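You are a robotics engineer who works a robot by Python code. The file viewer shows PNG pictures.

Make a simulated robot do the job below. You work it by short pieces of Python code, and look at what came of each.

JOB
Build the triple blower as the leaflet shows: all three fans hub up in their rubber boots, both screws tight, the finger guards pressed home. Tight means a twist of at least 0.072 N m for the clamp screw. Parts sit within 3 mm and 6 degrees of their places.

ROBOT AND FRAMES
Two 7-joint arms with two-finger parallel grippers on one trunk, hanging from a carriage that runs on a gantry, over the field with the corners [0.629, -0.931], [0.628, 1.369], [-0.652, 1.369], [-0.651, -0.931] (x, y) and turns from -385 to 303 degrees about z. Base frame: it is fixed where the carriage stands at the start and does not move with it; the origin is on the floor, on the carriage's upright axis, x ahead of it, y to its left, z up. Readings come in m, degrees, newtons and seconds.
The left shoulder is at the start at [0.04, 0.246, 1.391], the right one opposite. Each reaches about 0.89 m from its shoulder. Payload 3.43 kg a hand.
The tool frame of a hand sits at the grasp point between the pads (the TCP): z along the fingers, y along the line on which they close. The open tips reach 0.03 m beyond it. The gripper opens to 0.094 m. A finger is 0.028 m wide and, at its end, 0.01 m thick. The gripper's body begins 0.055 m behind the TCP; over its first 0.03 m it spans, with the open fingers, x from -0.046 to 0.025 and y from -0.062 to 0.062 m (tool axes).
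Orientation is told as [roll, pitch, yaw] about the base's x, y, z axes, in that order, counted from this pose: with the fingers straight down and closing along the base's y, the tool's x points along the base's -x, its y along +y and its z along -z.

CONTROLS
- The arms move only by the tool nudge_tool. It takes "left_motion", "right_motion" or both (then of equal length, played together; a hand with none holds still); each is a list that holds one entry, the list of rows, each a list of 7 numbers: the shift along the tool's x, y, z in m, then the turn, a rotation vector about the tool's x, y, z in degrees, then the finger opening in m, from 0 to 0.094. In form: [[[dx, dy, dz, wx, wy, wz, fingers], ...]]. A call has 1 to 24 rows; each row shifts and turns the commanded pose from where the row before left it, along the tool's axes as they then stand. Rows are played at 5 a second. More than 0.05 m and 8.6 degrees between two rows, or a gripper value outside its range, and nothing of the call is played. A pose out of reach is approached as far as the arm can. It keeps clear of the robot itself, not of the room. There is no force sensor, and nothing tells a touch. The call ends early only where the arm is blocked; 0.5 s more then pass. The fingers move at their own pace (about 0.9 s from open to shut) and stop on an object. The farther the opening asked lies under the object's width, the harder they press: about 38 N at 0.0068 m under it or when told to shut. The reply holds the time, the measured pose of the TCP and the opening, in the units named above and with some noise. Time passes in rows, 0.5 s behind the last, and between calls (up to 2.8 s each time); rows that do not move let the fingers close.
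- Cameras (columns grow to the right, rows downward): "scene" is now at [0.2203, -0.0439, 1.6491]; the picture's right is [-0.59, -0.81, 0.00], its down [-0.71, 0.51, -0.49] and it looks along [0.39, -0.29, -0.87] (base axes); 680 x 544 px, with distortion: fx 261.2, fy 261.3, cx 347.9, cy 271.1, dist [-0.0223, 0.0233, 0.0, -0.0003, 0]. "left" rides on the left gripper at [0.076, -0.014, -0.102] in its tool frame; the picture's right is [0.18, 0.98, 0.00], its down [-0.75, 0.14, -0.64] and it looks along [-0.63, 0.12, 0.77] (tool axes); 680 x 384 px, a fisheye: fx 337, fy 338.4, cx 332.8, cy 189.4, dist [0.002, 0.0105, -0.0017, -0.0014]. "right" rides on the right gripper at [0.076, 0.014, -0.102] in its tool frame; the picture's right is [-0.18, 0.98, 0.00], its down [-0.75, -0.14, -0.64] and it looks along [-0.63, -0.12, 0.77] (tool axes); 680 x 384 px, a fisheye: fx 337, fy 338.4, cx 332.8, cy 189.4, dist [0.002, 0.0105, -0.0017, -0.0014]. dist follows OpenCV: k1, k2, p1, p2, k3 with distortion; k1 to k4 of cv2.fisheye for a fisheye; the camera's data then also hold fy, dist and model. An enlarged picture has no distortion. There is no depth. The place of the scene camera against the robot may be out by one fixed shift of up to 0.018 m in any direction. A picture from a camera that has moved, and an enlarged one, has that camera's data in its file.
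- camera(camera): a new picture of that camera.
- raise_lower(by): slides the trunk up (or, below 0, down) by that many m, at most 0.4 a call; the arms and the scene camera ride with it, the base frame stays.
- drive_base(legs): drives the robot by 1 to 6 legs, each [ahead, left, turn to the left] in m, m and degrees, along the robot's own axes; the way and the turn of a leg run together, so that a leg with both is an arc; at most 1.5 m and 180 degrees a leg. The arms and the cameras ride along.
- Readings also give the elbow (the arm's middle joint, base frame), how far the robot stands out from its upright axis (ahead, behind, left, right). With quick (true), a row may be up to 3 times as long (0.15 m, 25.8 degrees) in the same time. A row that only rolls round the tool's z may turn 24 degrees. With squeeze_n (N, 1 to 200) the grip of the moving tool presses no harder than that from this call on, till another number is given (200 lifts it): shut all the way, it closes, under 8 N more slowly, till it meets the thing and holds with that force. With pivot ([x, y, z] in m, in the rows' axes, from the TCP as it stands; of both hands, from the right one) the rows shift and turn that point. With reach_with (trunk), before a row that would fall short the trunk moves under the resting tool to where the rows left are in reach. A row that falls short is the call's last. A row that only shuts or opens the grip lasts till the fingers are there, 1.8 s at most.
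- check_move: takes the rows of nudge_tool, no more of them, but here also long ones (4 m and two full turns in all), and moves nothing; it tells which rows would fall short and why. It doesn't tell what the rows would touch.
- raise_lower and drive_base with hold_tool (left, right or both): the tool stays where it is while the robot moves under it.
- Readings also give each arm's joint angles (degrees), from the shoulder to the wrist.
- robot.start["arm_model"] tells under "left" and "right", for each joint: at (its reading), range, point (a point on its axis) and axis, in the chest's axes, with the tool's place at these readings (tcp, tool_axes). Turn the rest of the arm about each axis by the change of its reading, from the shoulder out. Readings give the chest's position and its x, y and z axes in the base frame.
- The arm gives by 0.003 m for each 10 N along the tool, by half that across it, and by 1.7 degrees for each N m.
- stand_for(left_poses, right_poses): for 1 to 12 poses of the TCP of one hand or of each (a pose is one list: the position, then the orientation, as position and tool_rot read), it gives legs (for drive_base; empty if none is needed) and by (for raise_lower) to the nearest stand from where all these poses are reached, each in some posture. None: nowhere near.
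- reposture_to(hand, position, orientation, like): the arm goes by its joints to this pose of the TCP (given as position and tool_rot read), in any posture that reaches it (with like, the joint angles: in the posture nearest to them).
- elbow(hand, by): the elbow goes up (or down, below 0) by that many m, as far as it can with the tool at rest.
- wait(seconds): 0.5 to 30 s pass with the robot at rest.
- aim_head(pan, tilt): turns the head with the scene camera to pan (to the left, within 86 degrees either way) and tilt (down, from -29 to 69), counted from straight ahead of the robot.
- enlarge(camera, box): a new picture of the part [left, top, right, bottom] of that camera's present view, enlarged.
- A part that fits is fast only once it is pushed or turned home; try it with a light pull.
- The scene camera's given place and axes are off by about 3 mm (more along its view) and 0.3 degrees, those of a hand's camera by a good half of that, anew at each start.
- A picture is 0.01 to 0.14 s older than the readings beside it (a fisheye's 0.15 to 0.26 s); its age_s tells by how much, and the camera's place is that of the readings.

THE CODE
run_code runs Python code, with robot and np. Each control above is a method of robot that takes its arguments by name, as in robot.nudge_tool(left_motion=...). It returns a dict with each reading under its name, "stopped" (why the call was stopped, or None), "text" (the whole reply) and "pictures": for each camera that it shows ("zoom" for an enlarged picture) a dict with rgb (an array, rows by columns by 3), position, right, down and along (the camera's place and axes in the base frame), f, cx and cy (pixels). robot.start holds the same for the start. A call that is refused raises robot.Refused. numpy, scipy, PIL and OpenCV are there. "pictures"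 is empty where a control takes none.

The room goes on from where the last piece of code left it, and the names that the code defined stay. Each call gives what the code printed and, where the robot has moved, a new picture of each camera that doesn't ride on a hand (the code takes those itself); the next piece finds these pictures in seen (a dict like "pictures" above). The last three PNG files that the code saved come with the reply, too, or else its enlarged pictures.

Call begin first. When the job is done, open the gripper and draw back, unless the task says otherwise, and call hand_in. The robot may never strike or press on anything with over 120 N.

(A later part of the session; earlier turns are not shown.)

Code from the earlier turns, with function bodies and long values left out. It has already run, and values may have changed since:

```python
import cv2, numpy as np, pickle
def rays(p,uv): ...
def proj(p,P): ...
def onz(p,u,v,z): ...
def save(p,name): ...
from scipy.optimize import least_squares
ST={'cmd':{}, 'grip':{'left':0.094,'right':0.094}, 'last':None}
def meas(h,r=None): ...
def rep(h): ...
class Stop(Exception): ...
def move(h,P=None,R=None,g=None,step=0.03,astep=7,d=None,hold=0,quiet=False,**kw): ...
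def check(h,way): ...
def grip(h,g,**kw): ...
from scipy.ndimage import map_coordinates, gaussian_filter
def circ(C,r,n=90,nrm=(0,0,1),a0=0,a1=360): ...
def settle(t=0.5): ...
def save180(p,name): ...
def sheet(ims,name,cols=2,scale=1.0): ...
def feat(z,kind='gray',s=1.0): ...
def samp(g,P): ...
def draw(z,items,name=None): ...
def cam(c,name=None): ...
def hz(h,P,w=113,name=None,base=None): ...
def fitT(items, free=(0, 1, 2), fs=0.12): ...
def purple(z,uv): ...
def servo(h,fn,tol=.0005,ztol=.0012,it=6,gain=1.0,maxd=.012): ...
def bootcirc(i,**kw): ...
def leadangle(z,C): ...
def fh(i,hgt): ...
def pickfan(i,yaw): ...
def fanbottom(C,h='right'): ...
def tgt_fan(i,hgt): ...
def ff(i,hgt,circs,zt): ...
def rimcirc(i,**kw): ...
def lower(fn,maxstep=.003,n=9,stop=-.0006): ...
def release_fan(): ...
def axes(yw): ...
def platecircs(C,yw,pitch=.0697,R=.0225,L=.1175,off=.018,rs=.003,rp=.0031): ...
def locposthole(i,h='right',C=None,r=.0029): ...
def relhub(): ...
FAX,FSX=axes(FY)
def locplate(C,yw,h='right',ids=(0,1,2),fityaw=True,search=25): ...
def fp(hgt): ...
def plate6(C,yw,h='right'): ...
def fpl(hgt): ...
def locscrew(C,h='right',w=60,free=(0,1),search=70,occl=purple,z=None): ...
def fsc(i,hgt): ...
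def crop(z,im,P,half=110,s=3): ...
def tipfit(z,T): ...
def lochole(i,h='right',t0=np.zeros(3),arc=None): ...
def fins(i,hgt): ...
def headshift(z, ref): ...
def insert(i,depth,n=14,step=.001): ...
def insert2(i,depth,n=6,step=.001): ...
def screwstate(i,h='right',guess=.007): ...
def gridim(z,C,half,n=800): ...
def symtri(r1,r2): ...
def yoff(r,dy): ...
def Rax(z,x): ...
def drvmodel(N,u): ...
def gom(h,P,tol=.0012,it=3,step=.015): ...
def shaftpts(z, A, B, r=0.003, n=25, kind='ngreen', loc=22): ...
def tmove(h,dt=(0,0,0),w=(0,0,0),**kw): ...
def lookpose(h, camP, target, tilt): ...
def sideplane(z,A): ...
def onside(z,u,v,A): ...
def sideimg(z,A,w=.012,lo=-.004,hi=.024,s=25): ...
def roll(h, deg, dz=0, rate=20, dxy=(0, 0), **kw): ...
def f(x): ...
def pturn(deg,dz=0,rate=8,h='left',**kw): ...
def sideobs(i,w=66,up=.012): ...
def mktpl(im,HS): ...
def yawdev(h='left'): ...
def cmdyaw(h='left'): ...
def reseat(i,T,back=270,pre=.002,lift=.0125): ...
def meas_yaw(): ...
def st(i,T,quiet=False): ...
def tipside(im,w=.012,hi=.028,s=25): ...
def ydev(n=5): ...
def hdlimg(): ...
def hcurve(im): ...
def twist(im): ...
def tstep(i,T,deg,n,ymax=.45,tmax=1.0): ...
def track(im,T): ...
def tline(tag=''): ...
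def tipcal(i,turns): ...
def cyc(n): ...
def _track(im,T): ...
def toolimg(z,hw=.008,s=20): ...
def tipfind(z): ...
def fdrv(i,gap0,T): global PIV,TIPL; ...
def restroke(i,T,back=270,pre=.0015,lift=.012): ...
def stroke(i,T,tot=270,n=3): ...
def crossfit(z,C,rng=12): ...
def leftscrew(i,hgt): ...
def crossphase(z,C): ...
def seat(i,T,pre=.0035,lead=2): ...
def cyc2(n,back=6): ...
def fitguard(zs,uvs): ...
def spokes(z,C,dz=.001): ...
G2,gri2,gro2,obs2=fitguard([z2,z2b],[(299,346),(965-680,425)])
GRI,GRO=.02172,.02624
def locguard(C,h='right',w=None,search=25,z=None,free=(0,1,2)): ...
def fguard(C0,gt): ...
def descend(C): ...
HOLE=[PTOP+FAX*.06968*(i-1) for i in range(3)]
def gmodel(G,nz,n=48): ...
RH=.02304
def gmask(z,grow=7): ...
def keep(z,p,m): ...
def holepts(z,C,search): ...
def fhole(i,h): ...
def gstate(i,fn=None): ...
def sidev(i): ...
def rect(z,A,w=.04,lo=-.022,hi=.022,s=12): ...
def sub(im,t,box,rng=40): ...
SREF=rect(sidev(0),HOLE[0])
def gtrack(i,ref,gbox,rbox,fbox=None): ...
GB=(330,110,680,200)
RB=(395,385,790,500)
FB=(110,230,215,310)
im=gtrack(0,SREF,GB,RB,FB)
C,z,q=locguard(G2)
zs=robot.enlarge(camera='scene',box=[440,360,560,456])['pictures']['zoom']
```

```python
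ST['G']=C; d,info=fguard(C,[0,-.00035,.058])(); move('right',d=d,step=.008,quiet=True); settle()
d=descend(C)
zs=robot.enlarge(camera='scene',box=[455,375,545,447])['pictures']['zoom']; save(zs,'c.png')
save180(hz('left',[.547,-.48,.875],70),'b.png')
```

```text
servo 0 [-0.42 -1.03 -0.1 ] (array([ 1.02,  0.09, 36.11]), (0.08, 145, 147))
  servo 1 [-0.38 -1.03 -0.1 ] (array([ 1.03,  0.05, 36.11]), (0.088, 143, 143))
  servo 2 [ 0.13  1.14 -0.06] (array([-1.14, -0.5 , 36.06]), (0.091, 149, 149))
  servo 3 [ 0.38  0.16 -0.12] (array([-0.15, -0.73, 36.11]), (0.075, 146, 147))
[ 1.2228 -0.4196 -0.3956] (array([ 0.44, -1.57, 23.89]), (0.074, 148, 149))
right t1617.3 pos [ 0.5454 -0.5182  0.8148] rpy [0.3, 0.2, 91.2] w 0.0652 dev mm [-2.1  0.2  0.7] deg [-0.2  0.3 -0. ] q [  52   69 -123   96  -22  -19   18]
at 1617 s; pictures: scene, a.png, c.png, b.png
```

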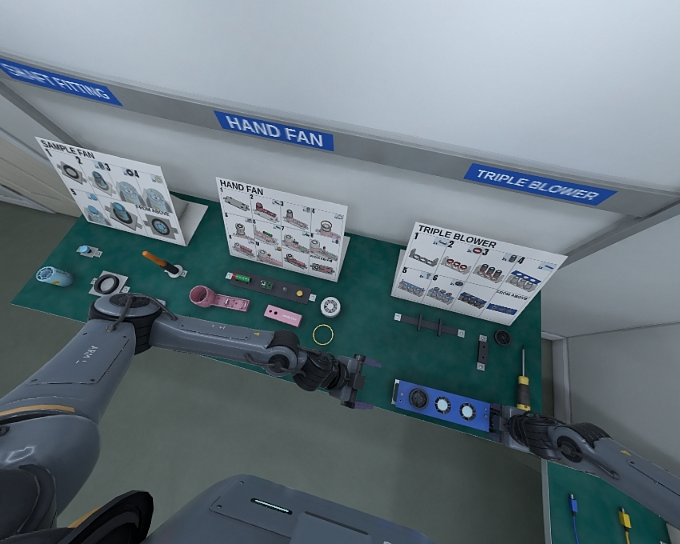

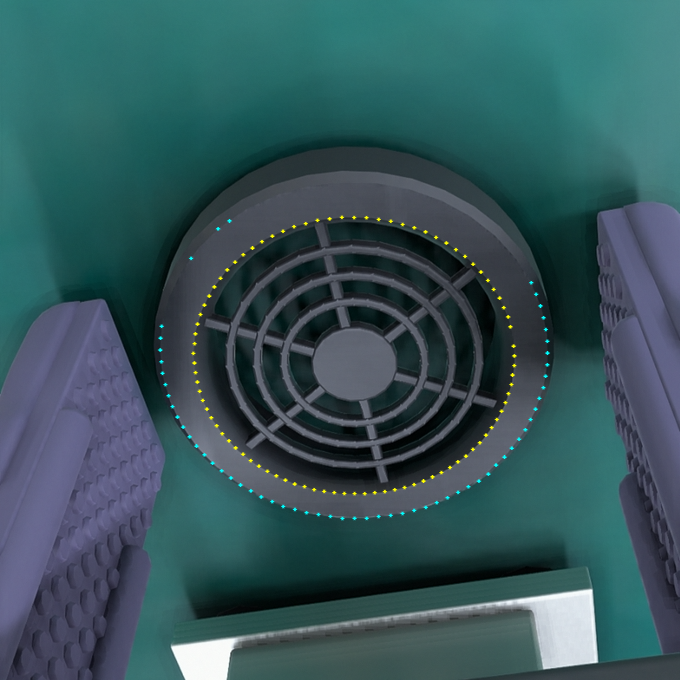

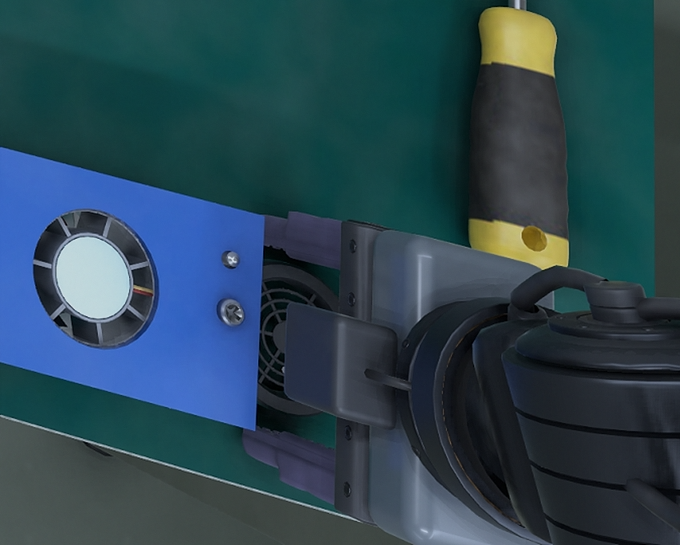

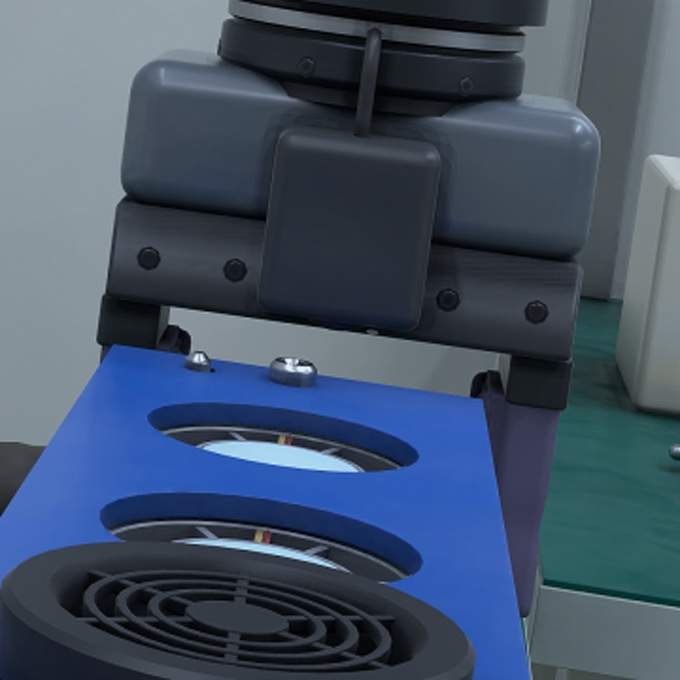

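```python
move('right',d=[.0008,0,0],quiet=True)
grip('right',0.0,squeeze_n=25); settle()
Pr,Rr=meas('right'); C,z,q=locguard(Pr+Rr@np.array([0,0,.024])); g0=z['R'].T@(C-z['tcp']); print('in tool',g0*1000,q)
move('right',d=[0,-.003,.02],step=.005,quiet=True); settle()
Pr,Rr=meas('right'); C,z,q=locguard(Pr+Rr@g0); g1=z['R'].T@(C-z['tcp']); print('in tool',g1*1000,q)
assert np.linalg.norm(g1-g0)<.002 and ST['last']['right_grip_width']>.05
GT=g0.copy()
save(draw(z,gmodel(z['tcp']+z['R']@GT,-z['R'][:,2])),'c.png')
move('right',[G2[0],G2[1]-.004,.95],step=.02,quiet=True)
move('right',[HOLE[1][0],HOLE[1][1],.95],step=.025,quiet=True); move('left',[.55,-.175,.945],step=.015,quiet=True); settle()
Pr,Rr=meas('right'); S=Pr+Rr@(GT+[0,0,.0125]); move('right',d=HOLE[1]+[0,.001,.012]-S,step=.01,quiet=True); settle()
ST['HT']=np.array([0,.001,0]); d,info=fhole(1,.010)(); print(d*1000,info); save(ST['img'],'a.png')
save(rect(sidev(1),HOLE[1],lo=-.022,hi=.03),'b.png')
```

```text
right t1619.2 pos [ 0.5467 -0.518   0.8165] rpy [0.3, 0.1, 91.0] w 0.0542 dev mm [-1.6  0.4  2.4] deg [-0.1  0.3 -0.2] q [  52   69 -123   96  -22  -19   18] 
in tool [ 0.3184 -0.3696 24.34  ] (0.092, 102, 119)
in tool [ 0.7037 -0.3373 23.9977] (0.085, 132, 132)
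[ 0.3274  1.1851 -3.1033] ('T', array([ 0.39,  0.59, -1.05]), 0.042, 45, 45, 0)
at 1629 s; pictures: scene, c.png, a.png, b.png
```

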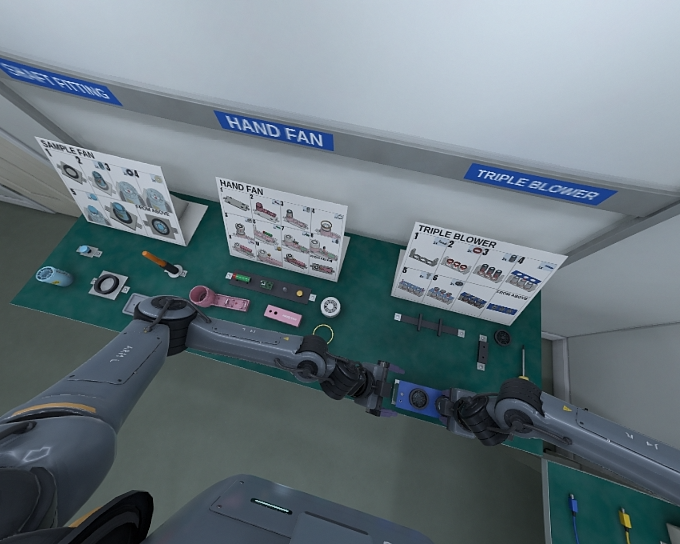

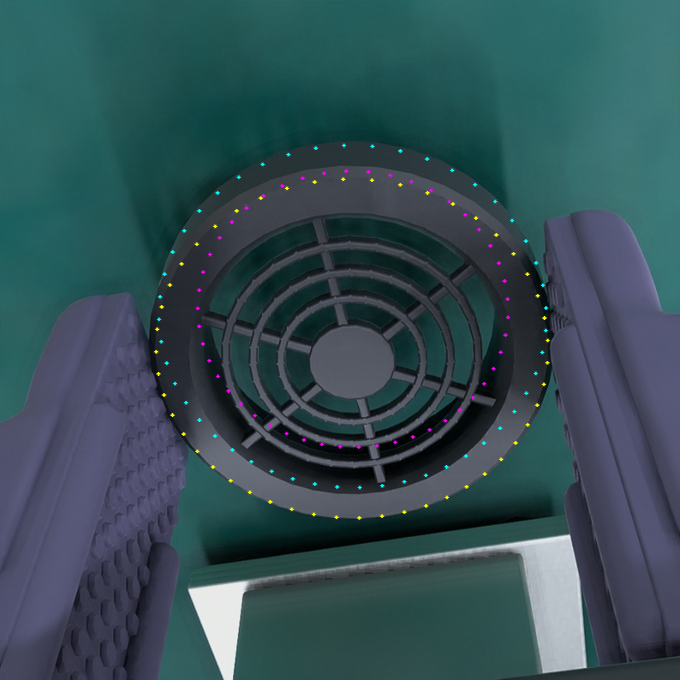

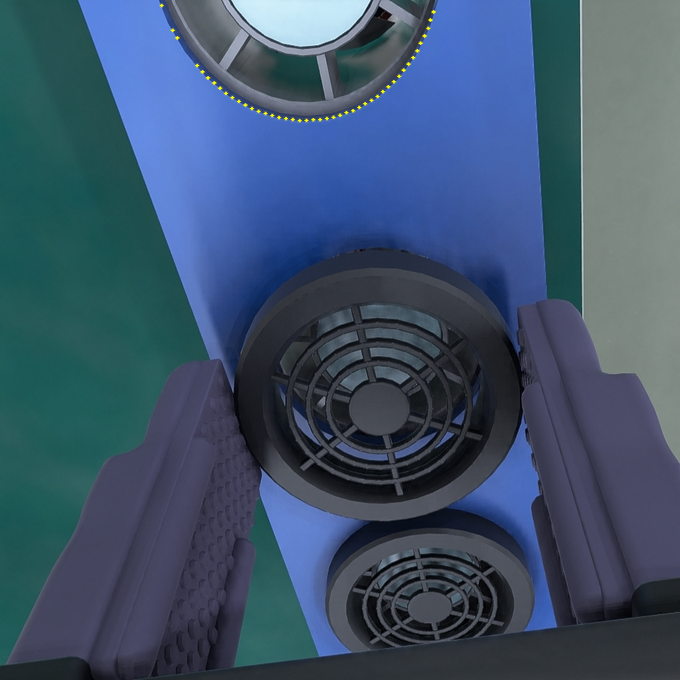

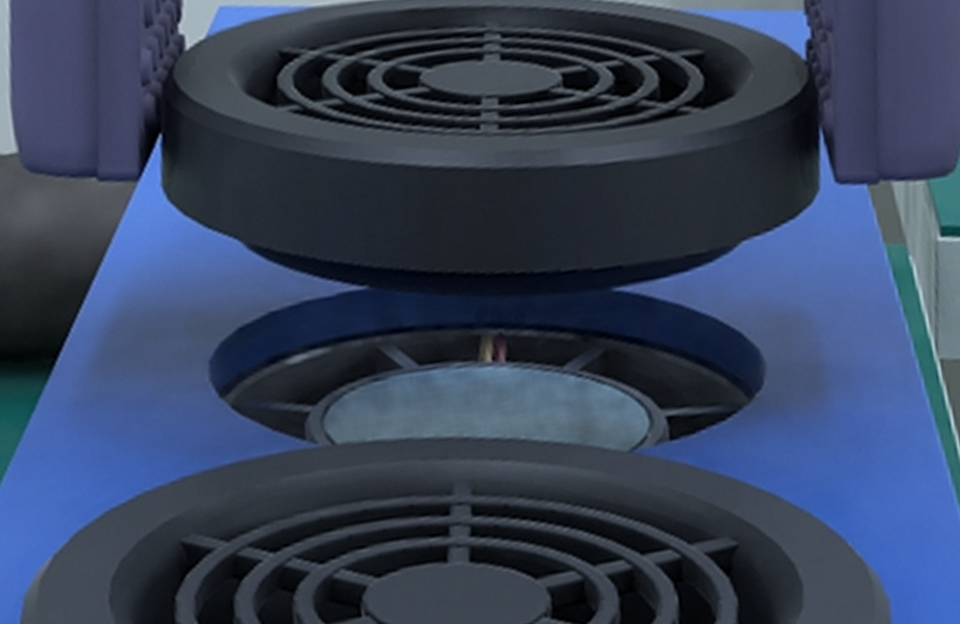

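```python
GT=np.array([.00065,-.00035,.0241])
def insert(i,fn):
    servo('right',fn(i,.006),tol=.0008,ztol=.002,gain=.8,it=3)
    servo('right',fn(i,.0015),tol=.0006,ztol=.001,gain=.7,it=5)
    d=gstate(i,fn(i,0)); dz0=(meas('right')[0]-ST['cmd']['right'][0])[2]; ims=[rect(sidev(i),HOLE[i])]
    for k in range(6):
        move('right',d=[np.clip(d[0]*.5,-.0005,.0005),np.clip(d[1]*.5,-.0005,.0005),-.0015],step=.0015,quiet=True); settle(); d=gstate(i,fn(i,0)); ims.append(rect(sidev(i),HOLE[i]))
        if (meas('right')[0]-ST['cmd']['right'][0])[2]-dz0>.0025: break
    sheet([ims[0]]+ims[-3:],'a.png',2,.85); return dz0
dz0=insert(1,fhole)
```

```text
servo 0 [ 0.35  1.39 -7.33] ('T', array([ 0.4 ,  0.47, -1.03]), 0.037, 46, 46, 0)
  servo 1 [-0.65  0.57 -1.44] ('T', array([-0.62,  0.15, -0.53]), 0.041, 44, 44, 0)
  servo 2 [-0.45  0.14  0.28] ('T', array([ 0.33,  0.15, -1.35]), 0.04, 48, 48, 0)
  servo 0 [-0.51  0.11 -4.26] ('T', array([ 0.27,  0.12, -1.39]), 0.044, 46, 46, 0)
  servo 1 [ 0.68 -0.5  -1.29] ('T', array([ 0.39,  1.36, -1.44]), 0.042, 49, 49, 0)
  servo 2 [-0.67  0.05  0.06] ('T', array([-0.65,  1.08, -0.5 ]), 0.037, 49, 49, 0)
  servo 3 [-0.56  0.2  -0.32] ('T', array([-0.64,  1.23, -0.99]), 0.039, 49, 49, 0)
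depth -1.73 off [-0.57  0.17] dev [ 0.8 -2.5  0.7] rpy [0.3, 0.0, 91.0] w 0.0542 ('T', array([-0.66,  1.2 , -0.89]), 0.039, 49, 49, 0)
depth -0.64 off [-0.28 -0.74] dev [ 0.5 -0.9  3.1] rpy [0.3, 0.0, 91.0] w 0.0542 ('T', array([ 0.56,  1.28, -1.07]), 0.045, 49, 49, 0)
depth 0.54 off [0.35 0.01] dev [ 0.2 -1.9  3.3] rpy [0.3, 0.0, 91.0] w 0.0542 ('T', array([-0.68,  1.84, -1.87]), 0.044, 51, 51, 0)
at 1637 s; pictures: scene, a.png
```

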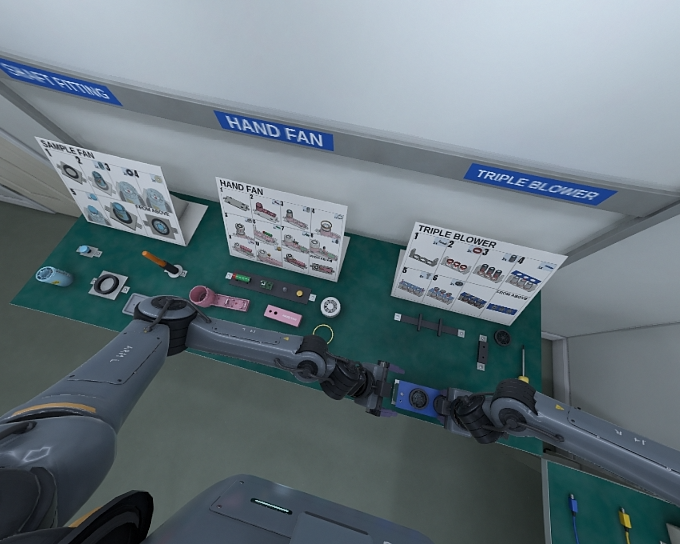

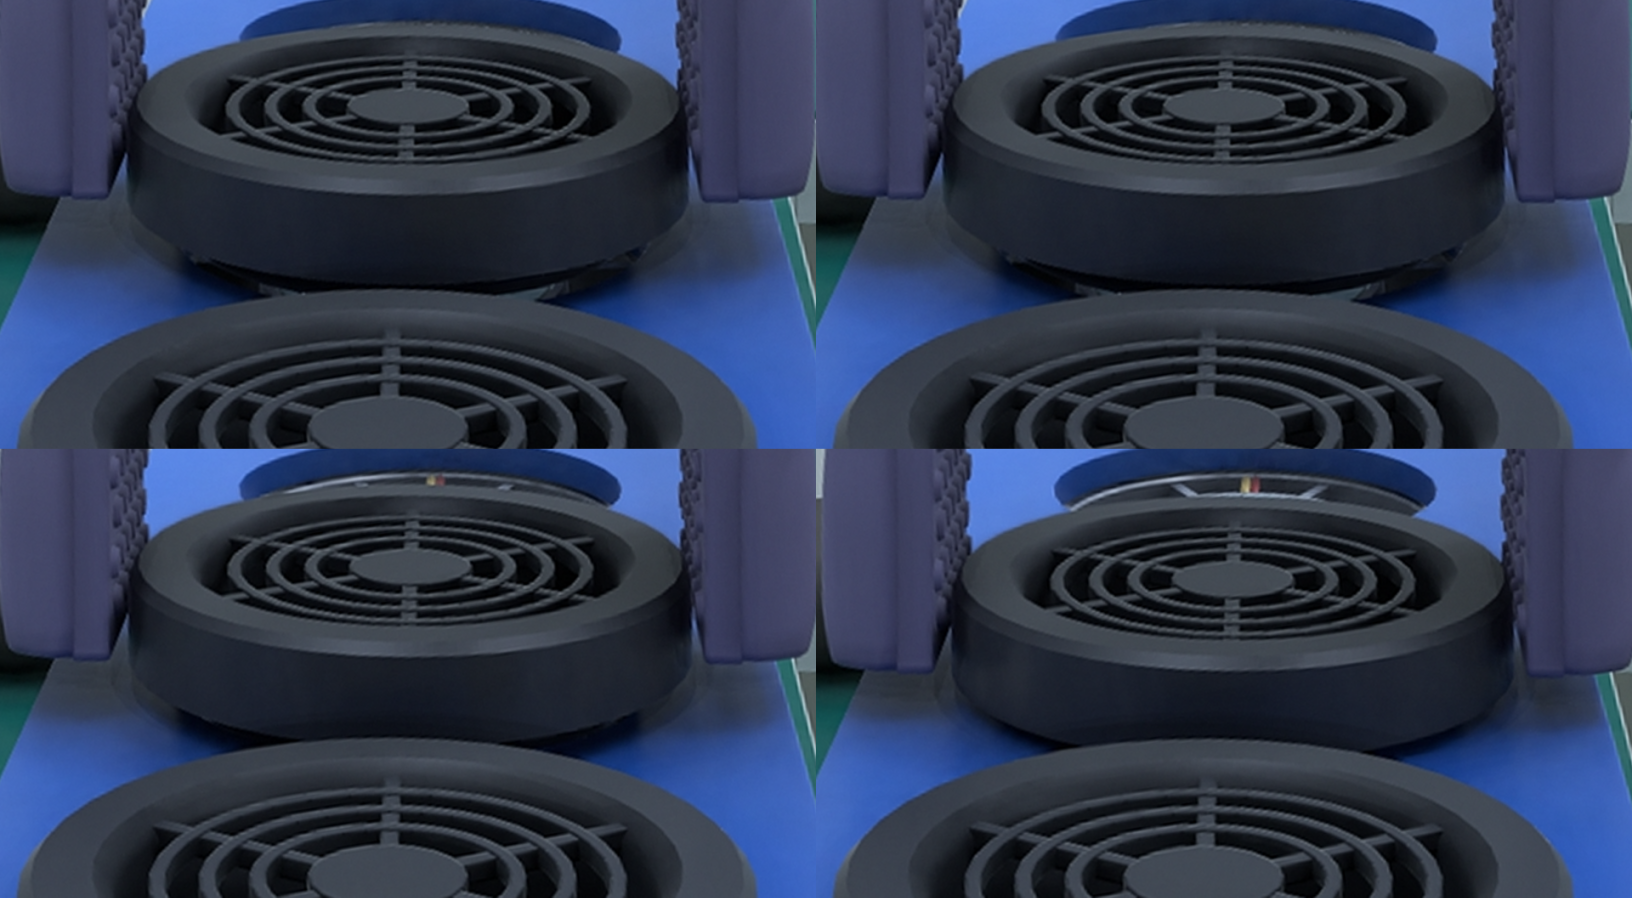

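```python
SREF=rect(sidev(1),HOLE[1]); GB=(330,110,660,200); RB=(180,380,760,490); FB=(20,190,130,275)
for k in range(4):
    move('right',d=[0,0,-.0015],step=.0015,quiet=True); settle(); d=gstate(1); im=gtrack(1,SREF,GB,RB,FB)
save(im,'a.png')
```

```text
depth 2.09 off [ 0.17 -0.23] dev [-1.  -1.   2.7] rpy [0.3, 0.1, 91.0] w 0.0542 ('T', array([ 0.14,  0.25, -1.19]), 0.044, 50, 50, 0)
guard sank 1.59 mm (side -0.17)  finger sank 1.53  match 0.96 0.98  devz 2.7 w 0.0542
depth 2.19 off [0.09 0.53] dev [-0.4 -1.4  3.1] rpy [0.3, 0.3, 91.2] w 0.0542 ('T', array([ 0.44,  1.33, -1.01]), 0.05, 51, 51, 0)
guard sank 1.43 mm (side -0.30)  finger sank 1.39  match 0.95 0.97  devz 3.1 w 0.0542
depth 2.17 off [0.09 0.53] dev [-0.4 -1.4  4.6] rpy [0.3, 0.3, 91.2] w 0.0542 ('T', array([ 0.42,  1.33, -1.04]), 0.047, 51, 51, 0)
guard sank 1.41 mm (side -0.37)  finger sank 1.38  match 0.94 0.97  devz 4.6 w 0.0542
depth 2.23 off [0.06 0.51] dev [-0.3 -1.4  6.1] rpy [0.4, 0.1, 91.2] w 0.0542 ('T', array([ 0.31,  1.39, -0.98]), 0.041, 51, 51, 0)
guard sank 1.42 mm (side -0.36)  finger sank 1.35  match 0.96 0.98  devz 6.1 w 0.0542
at 1641 s; pictures: scene, a.png
```

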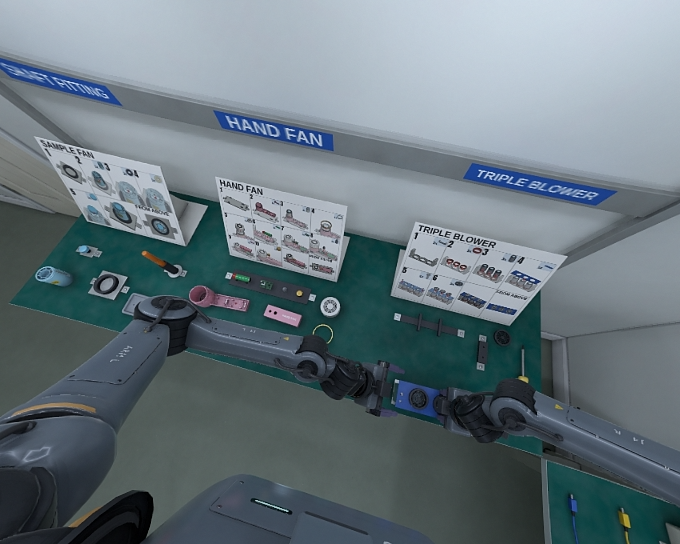

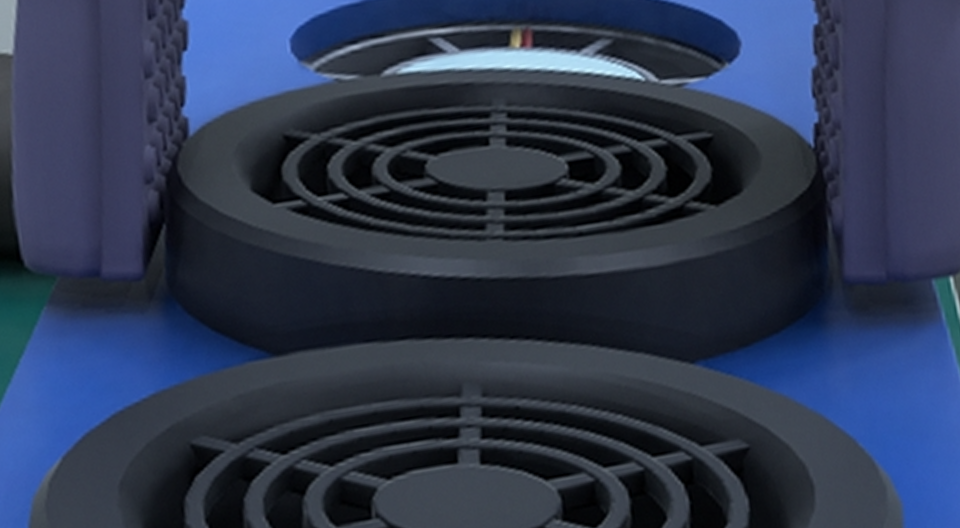

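```python
def presspull(i,more,back,pull=3):
    grip('right',0.0,squeeze_n=45,quiet=True); settle()
    for k in range(2):
        move('right',d=[0,0,-more/2],step=.002,quiet=True); settle(); im=gtrack(i,SREF,GB,RB,FB)
    move('right',d=[0,0,back],step=.002,quiet=True); settle(); im=gtrack(i,SREF,GB,RB,FB)
    grip('right',0.0,squeeze_n=4,quiet=True); settle(); print('pull')
    for k in range(pull):
        move('right',d=[0,0,.0012],step=.0015,quiet=True); settle(); im=gtrack(i,SREF,GB,RB,FB)
    save(im,'a.png')
presspull(1,.0035,.007)
```

```text
guard sank 1.38 mm (side -0.42)  finger sank 1.38  match 0.96 0.99  devz 7.9 w 0.0536
guard sank 1.39 mm (side -0.41)  finger sank 1.42  match 0.96 0.98  devz 9.6 w 0.0536
guard sank 1.29 mm (side -0.38)  finger sank 1.34  match 0.94 0.99  devz 2.6 w 0.0536
pull
guard sank 1.37 mm (side -0.31)  finger sank 1.38  match 0.96 0.98  devz 1.4 w 0.0544
guard sank 1.36 mm (side -0.40)  finger sank 1.37  match 0.97 0.98  devz 0.2 w 0.0544
guard sank 1.39 mm (side -0.33)  finger sank 0.93  match 0.96 0.98  devz -0.8 w 0.0545
at 1650 s; pictures: scene, a.png
```

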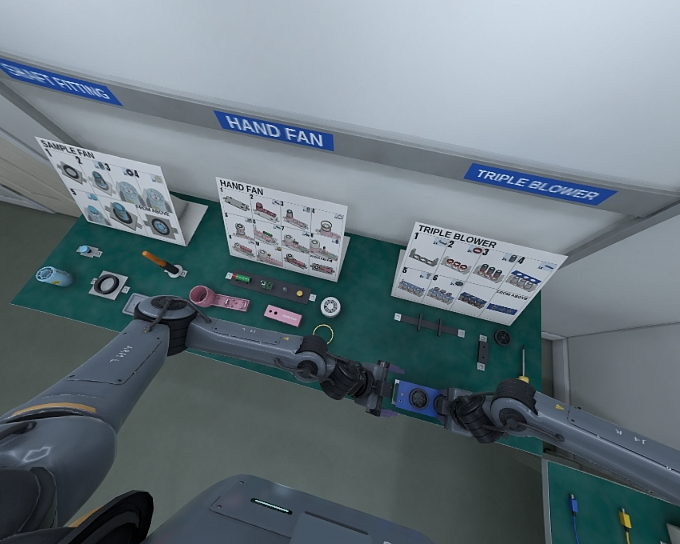

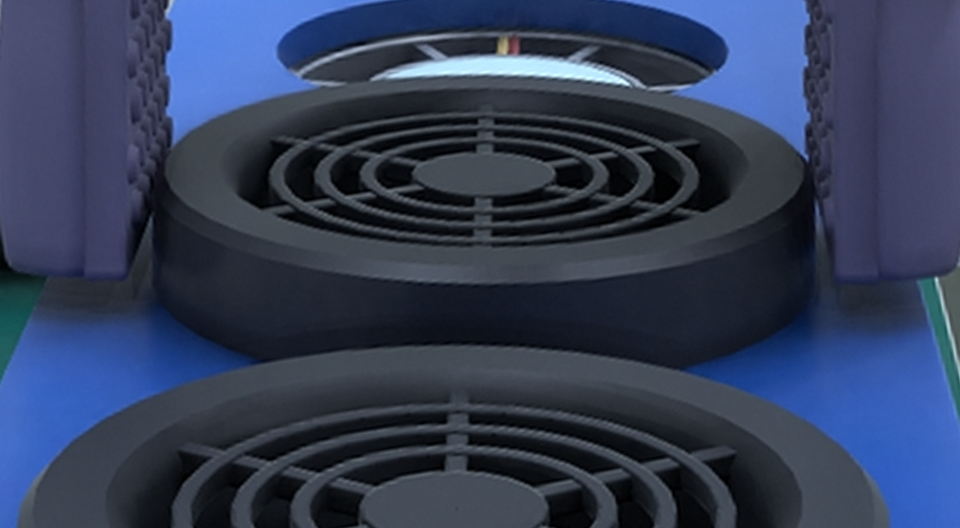

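```python
grip('right',.066,squeeze_n=25,quiet=True); settle()
move('right',d=[0,0,.02],step=.005,quiet=True); move('right',d=[0,0,.03],step=.012,quiet=True); settle()
C,z,q=locguard(HOLE[1]+[0,.001,.009]); print('guard 1',C,q); GP1=C
move('right',[HOLE[2][0],HOLE[2][1],.95],step=.02,quiet=True); move('right',[HOLE[2][0],HOLE[2][1],.912],step=.012,quiet=True); settle()
def edgepts(z,A,B,nrm,n=30,rng=.003):
    g=feat(z,'blue',1.0); out=[]; s=np.linspace(-rng,rng,121); pm=purple(z) if False else None
    for t in np.linspace(0,1,n):
        P=A+(B-A)*t; uv=proj(z,P+s[:,None]*nrm)
        if uv.min()<3 or uv.max()>676: continue
        v=samp(g,uv); dv=-np.gradient(gaussian_filter(v,2)); k=dv.argmax()
        if 3<k<117 and v[max(0,k-15)]-v[min(120,k+15)]>25: out.append(uv[k])
    return np.array(out)
def onplane(z,p,h):
    d=rays(z,p); o=np.array(z['position']); return o+d*((h-o[2])/d[:,2])[:,None]
def edges(z,C,E=(.036,.036,.0598)):
    return [edgepts(z,C+FSX*E[0]+FAX*.022,C+FSX*E[0]+FAX*.056,FSX),edgepts(z,C-FSX*E[1]+FAX*.022,C-FSX*E[1]+FAX*.056,-FSX),edgepts(z,C+FAX*E[2]-FSX*.03,C+FAX*E[2]+FSX*.03,FAX)]
z=hz('right',HOLE[2]+FAX*.025,260); T=np.array([0,.001,0])
for s_ in (15,0):
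    a=holepts(z,HOLE[2]+T,s_); t,rms,nn,N=fitT([(z,a,HOLE[2]+T,RH)]); T=T+t
print(T*1000,rms,nn); Cc=HOLE[2]+T; E=edges(z,Cc)
EE=[np.median((onplane(z,e,Cc[2])-Cc)@n) for e,n in zip(E,(FSX,-FSX,FAX))]; print(np.array(EE)*1000,[len(e) for e in E],[np.std((onplane(z,e,Cc[2])-Cc)@n)*1000 for e,n in zip(E,(FSX,-FSX,FAX))])
save(draw(z,[a]+E),'a.png')
```

```text
guard 1 [ 0.5497 -0.3399  0.8762] (0.046, 159, 159)
[-0.1013  0.093  -1.379 ] 0.059360818333029995 112
[35.8  35.95 60.15] [30, 30, 19] [np.float64(0.022912878474791617), np.float64(0.027335365778115465), np.float64(0.024965349948695786)]
at 1657 s; pictures: scene, a.png
```

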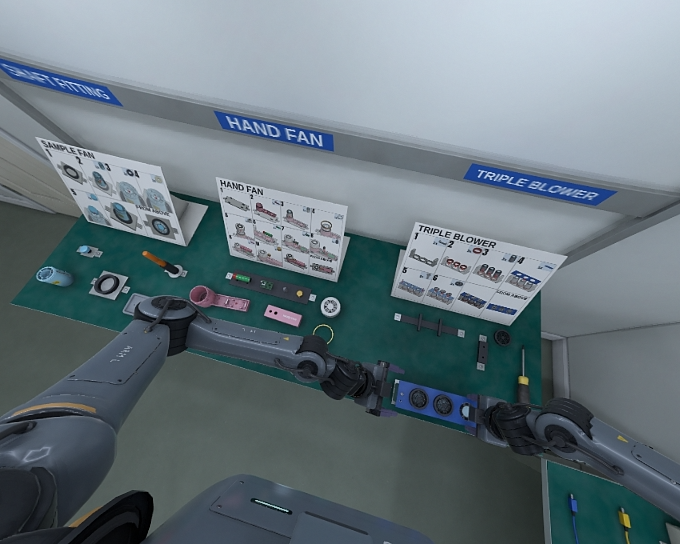

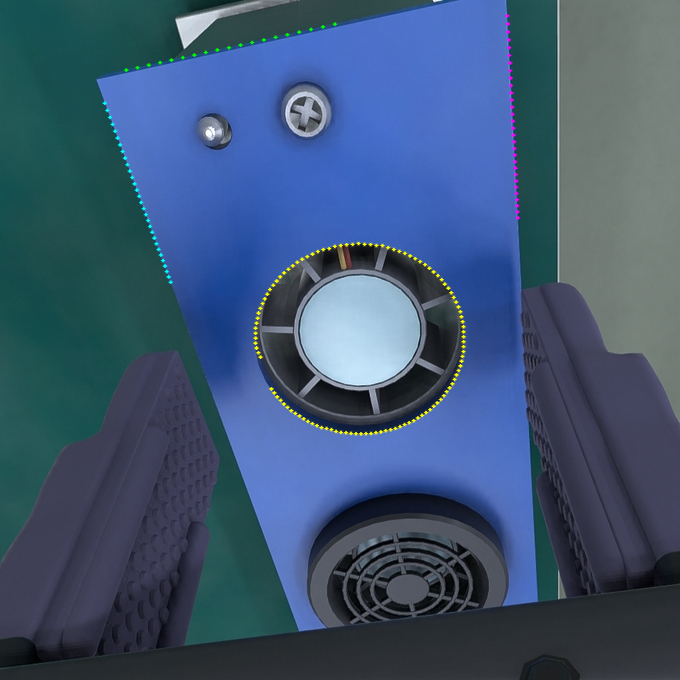

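```python
def fend(i,h):
    def fn():
        T=ST['HT'].copy(); z=hz('right',HOLE[2]+FAX*.025,270)
        for it in range(2):
            E=edges(z,HOLE[2]+T,EE)
            if min(len(e) for e in E)<6: save(draw(z,[e for e in E if len(e)]),'a.png'); raise Stop('edges')
            def f(t): C=HOLE[2]+t; return np.concatenate([((onplane(z,e,C[2])-C)@n-o)*1000 for e,n,o in zip(E,(FSX,-FSX,FAX),EE)])
            s=least_squares(f,T,loss='soft_l1',f_scale=.08,x_scale=.001); T=s.x
        ST['HT']=T; S=z['tcp']+z['R']@(GT+[0,0,.0125]); ST['img']=draw(z,E+[circ(HOLE[2]+T,RH,48)])
        return HOLE[2]+T+[0,0,h]-S,('T',np.round(T*1000,2),round(np.median(np.abs(s.fun)),3),[len(e) for e in E])
    return fn
move('right',d=[0,0,.04],step=.015,quiet=True)
check('right',[([.70,-.52,.95],50),([.79,-.543,.90],11.2),([.807,-.543,.815],11.2)])
move('right',[.70,-.52,.95],50,quiet=True); move('right',[.79,-.543,.90],11.2,step=.02); settle()
C,z,q=locguard([.807,-.541,.7926],search=45); print(C,q,spokes(z,C)); save(ST['img'],'a.png'); save(cam('right'),'b.png'); G0=C
```

```text
every row is in reach
right t1661.2 pos [ 0.7888 -0.5455  0.9021] rpy [-0.1, 0.6, 10.7] w 0.0654 dev mm [-1.2 -2.5  2.1] deg [-0.2  0.6 -0.5] q [  64   55 -103   68  -53   -2   94] 
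[ 0.8047 -0.5362  0.7875] (0.132, 71, 76) (np.float64(36.0), np.int64(36), np.float64(17.0))
at 1662 s; pictures: scene, a.png, b.png
```

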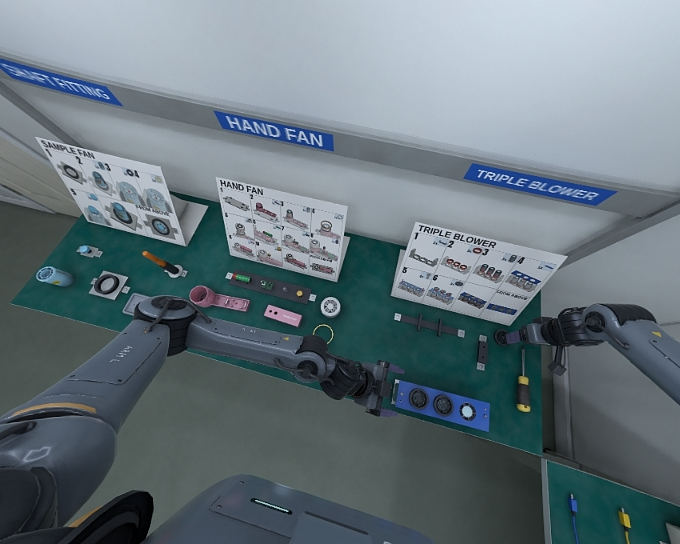

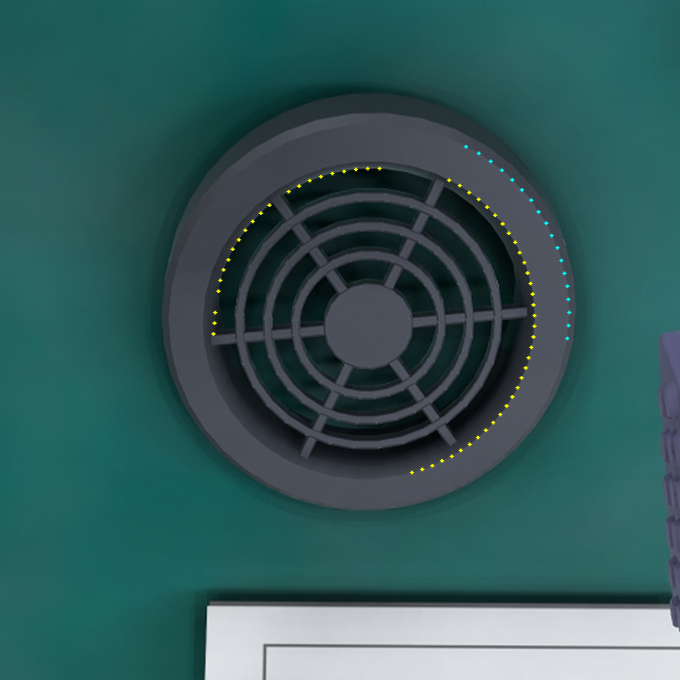

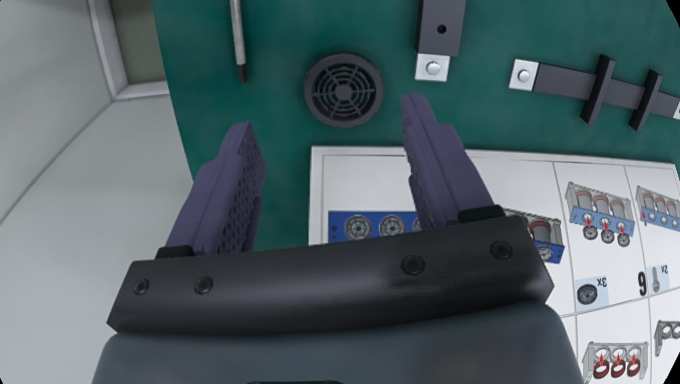

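```python
C0=onz(z,368,326,.7915)+[0,0,.0012]
C,z,q=locguard(C0,search=6); sp=spokes(z,C); print(C0,C,q,sp); save(ST['img'],'a.png'); G0=C
```

```text
[ 0.8024 -0.5371  0.7927] [ 0.8021 -0.5372  0.7935] (0.046, 124, 140) (np.float64(36.5), np.int64(36), np.float64(26.9))
at 1662 s; pictures: a.png
```

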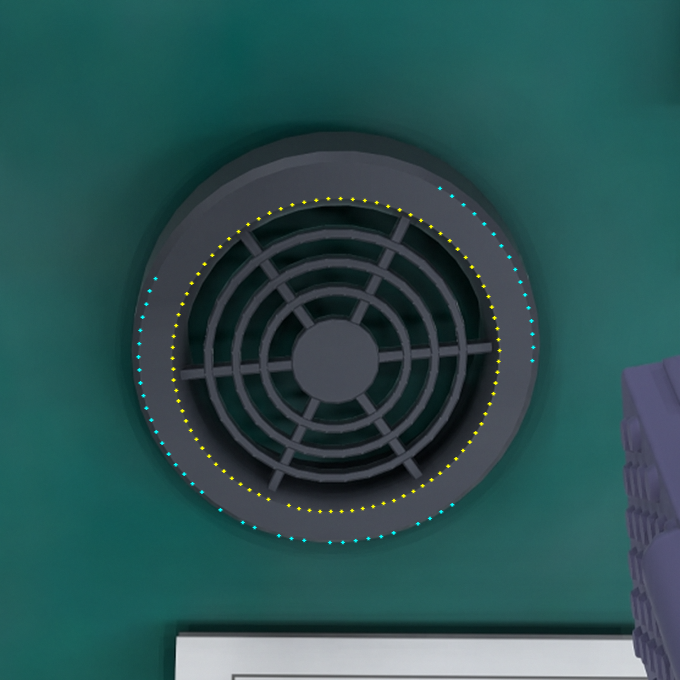

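```python
def fguard(C0,gt):
    def fn():
        best=None
        for s_ in (25,12,6):
            C,z,q=locguard(ST.get('G',C0),search=s_)
            if q[1]>=85 and q[0]<.125 and abs(C[2]-.7925)<.003: best=1; break
        if not best: save(ST['img'],'a.png'); raise Stop('bad guard fit %s %s'%(q,C))
        ST['G']=C; ct=z['R'].T@(C-z['tcp']); return z['R']@(ct-np.array(gt)),(np.round(ct*1000,2),q)
    return fn
move('right',[G0[0],G0[1],.852],-3.5,step=.012); settle()
d=descend(G0)
zs=robot.enlarge(camera='scene',box=[465,295,565,375])['pictures']['zoom']; save(zs,'c.png')
```

```text
right t1663.1 pos [ 0.8009 -0.5397  0.8536] rpy [0.0, 0.3, -3.8] w 0.0654 dev mm [-1.2 -2.5  1.6] deg [ 0.   0.3 -0.3] q [ 58  47 -99  56 -50   0 104] 
Traceback (most recent call last):
  File "code188", line 12, in <module>
    d=descend(G0)
  File "code169", line 5, in descend
    servo('right',fguard(C,[0,-.00035,.036]),tol=.0008,ztol=.002,gain=.9,it=4)
    ~~~~~^^^^^^^^^^^^^^^^^^^^^^^^^^^^^^^^^^^^^^^^^^^^^^^^^^^^^^^^^^^^^^^^^^^^^
  File "code188", line 8, in fn
    if not best: save(ST['img'],'a.png'); raise Stop('bad guard fit %s %s'%(q,C))
                                          ^^^^^^^^^^^^^^^^^^^^^^^^^^^^^^^^^^^^^^^
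Stop: bad guard fit (0.131, 105, 110) [ 0.8027 -0.5365  0.7942]
at 1666 s; pictures: scene, a.png
```

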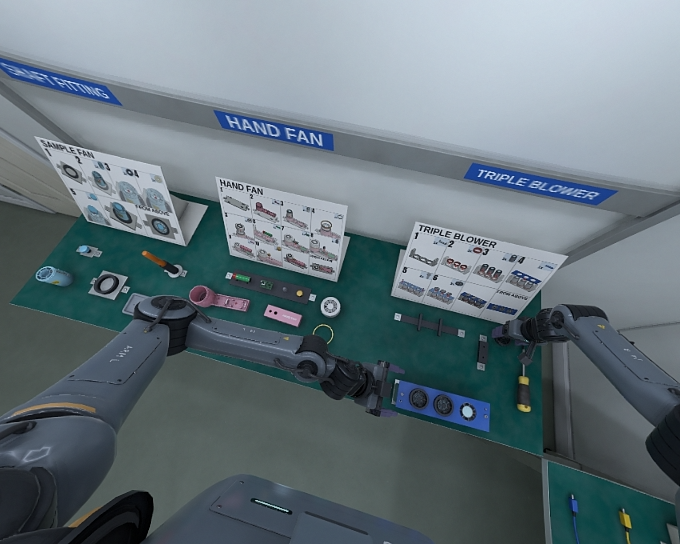

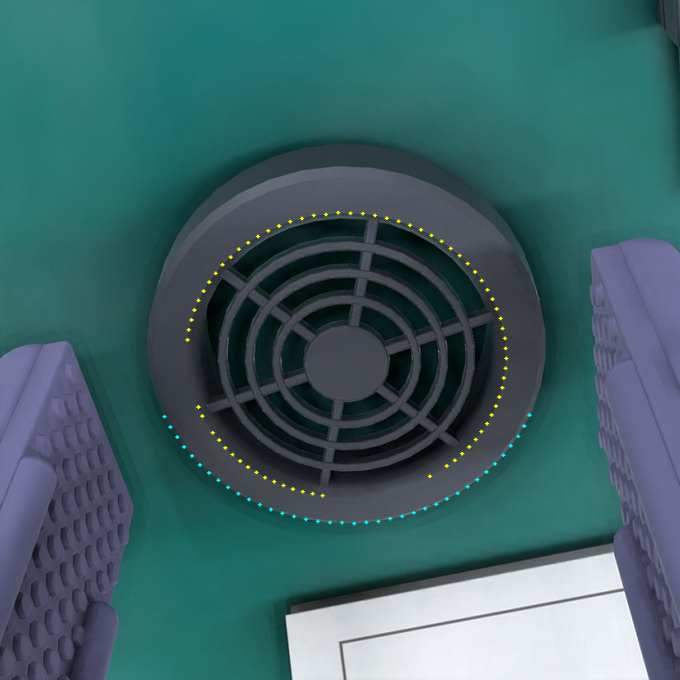

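```python
def fguard(C0,gt):
    def fn():
        best=None
        for s_ in (25,12,6):
            C,z,q=locguard(ST.get('G',C0),search=s_)
            if q[1]>=70 and q[0]<.17 and abs(C[2]-.7925)<.003: best=1; break
        if not best: save(ST['img'],'a.png'); raise Stop('bad guard fit %s %s'%(q,C))
        ST['G']=C; ct=z['R'].T@(C-z['tcp']); return z['R']@(ct-np.array(gt)),(np.round(ct*1000,2),q)
    return fn
servo('right',fguard(G0,[0,-.00035,.036]),tol=.0008,ztol=.002,gain=.9,it=4)
d,info=fguard(G0,[0,-.00035,.0235])(); move('right',d=d*[.5,.5,1],step=.004,quiet=True); settle()
d,info=fguard(G0,[0,-.00035,.0235])(); print(d*1000,info); rep('right'); save(ST['img'],'a.png')
zs=robot.enlarge(camera='scene',box=[465,295,565,375])['pictures']['zoom']; save(zs,'c.png')
```

```text
servo 0 [-0.53  0.42  0.92] (array([ 0.56,  0.03, 35.08]), (0.116, 100, 107))
[ 1.0777 -0.0832 -0.2802] (array([-1.08, -0.36, 23.77]), (0.109, 99, 113))
right t1667.6 pos [ 0.8032 -0.5366  0.8158] rpy [0.0, 0.3, -3.8] w 0.0654 dev mm [-0.9 -1.9  0.4] deg [ 0.   0.3 -0.3] q [  55   41 -103   46  -46    4  103]
at 1668 s; pictures: scene, a.png, c.png
```

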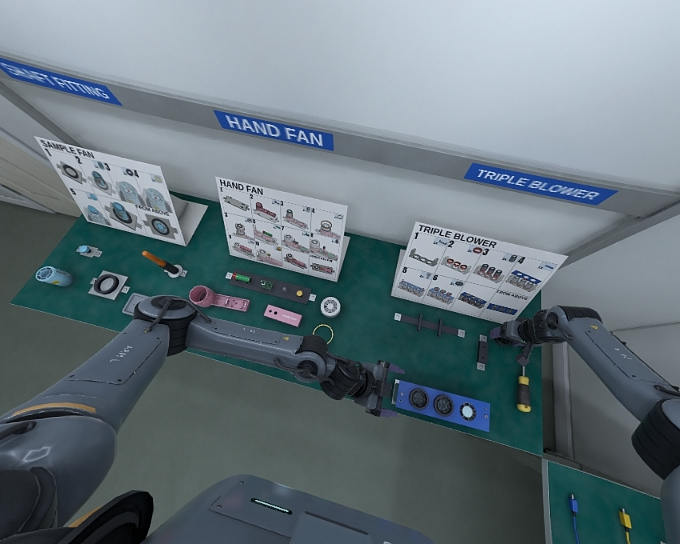

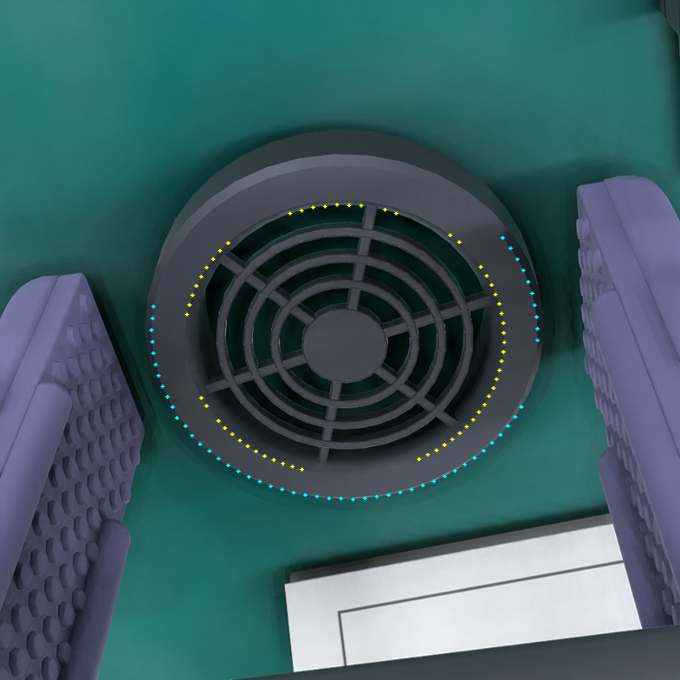

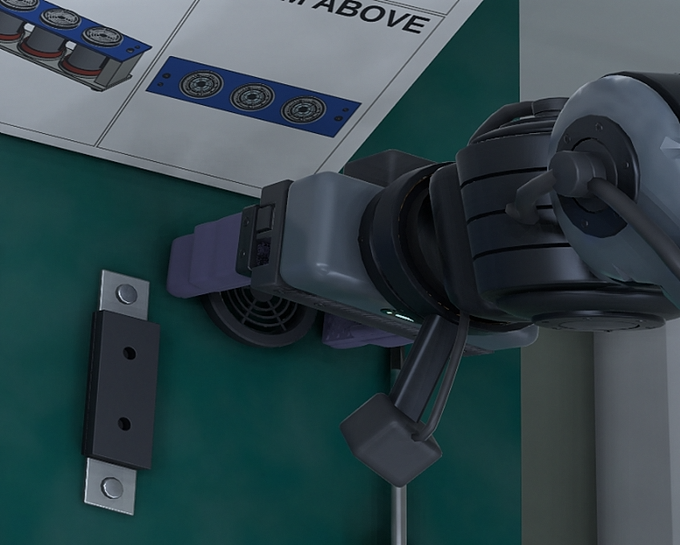

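```python
grip('right',0.0,squeeze_n=25); settle()
Pr,Rr=meas('right'); C,z,q=locguard(Pr+Rr@np.array([-.001,-.0003,.024]),search=12); g0=z['R'].T@(C-z['tcp']); print('in tool',g0*1000,q)
move('right',d=[-.003,0,.02],step=.005,quiet=True); move('right',[.77,-.535,.88],step=.015,quiet=True); settle()
Pr,Rr=meas('right'); C,z,q=locguard(Pr+Rr@g0,search=8); g1=z['R'].T@(C-z['tcp']); print('in tool',g1*1000,q)
assert np.linalg.norm(g1-g0)<.0025 and ST['last']['right_grip_width']>.05
# keep the line of sight of the later fit, with the depth of the first
oc=z['R'].T@(np.array(z['position'])-z['tcp']); GT=oc+(g1-oc)*(g0[2]-oc[2])/(g1[2]-oc[2]); print(GT*1000)
save(draw(z,gmodel(z['tcp']+z['R']@GT,-z['R'][:,2])+[circ(z['tcp']+z['R']@GT,GRI,48)]),'c.png')
move('right',[.68,-.50,.95],50,step=.025,quiet=True)
move('right',[HOLE[2][0],HOLE[2][1],.95],111.2,step=.02,quiet=True); move('left',[.55,-.235,.945],step=.015,quiet=True); settle()
Pr,Rr=meas('right'); S=Pr+Rr@(GT+[0,0,.0125]); move('right',d=HOLE[2]+[0,.001,.012]-S,step=.01,quiet=True); settle()
ST['HT']=np.array([0,.0005,-.001]); d,info=fend(2,.010)(); print(d*1000,info); save(ST['img'],'a.png')
save(rect(sidev(2),HOLE[2],lo=-.022,hi=.03),'b.png')
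```

```text
right t1668.8 pos [ 0.8033 -0.5366  0.8158] rpy [0.0, 0.2, -3.8] w 0.0533 dev mm [-0.8 -1.9  0.4] deg [ 0.   0.2 -0.3] q [  55   41 -103   46  -46    4  103] 
in tool [-3.0154 -0.1638 27.2014] (0.114, 57, 59)
in tool [-6.2396 -3.9667 32.1415] (0.164, 33, 42)
Traceback (most recent call last):
  File "code190", line 6, in <module>
    assert np.linalg.norm(g1-g0)<.0025 and ST['last']['right_grip_width']>.05
           ^^^^^^^^^^^^^^^^^^^^^^^^^^^^^^^^^^^^^^^^^^^^^^^^^^^^^^^^^^^^^^^^^^
AssertionError
at 1672 s; pictures: scene, 3603_zoom.png, 3608_zoom.png
```

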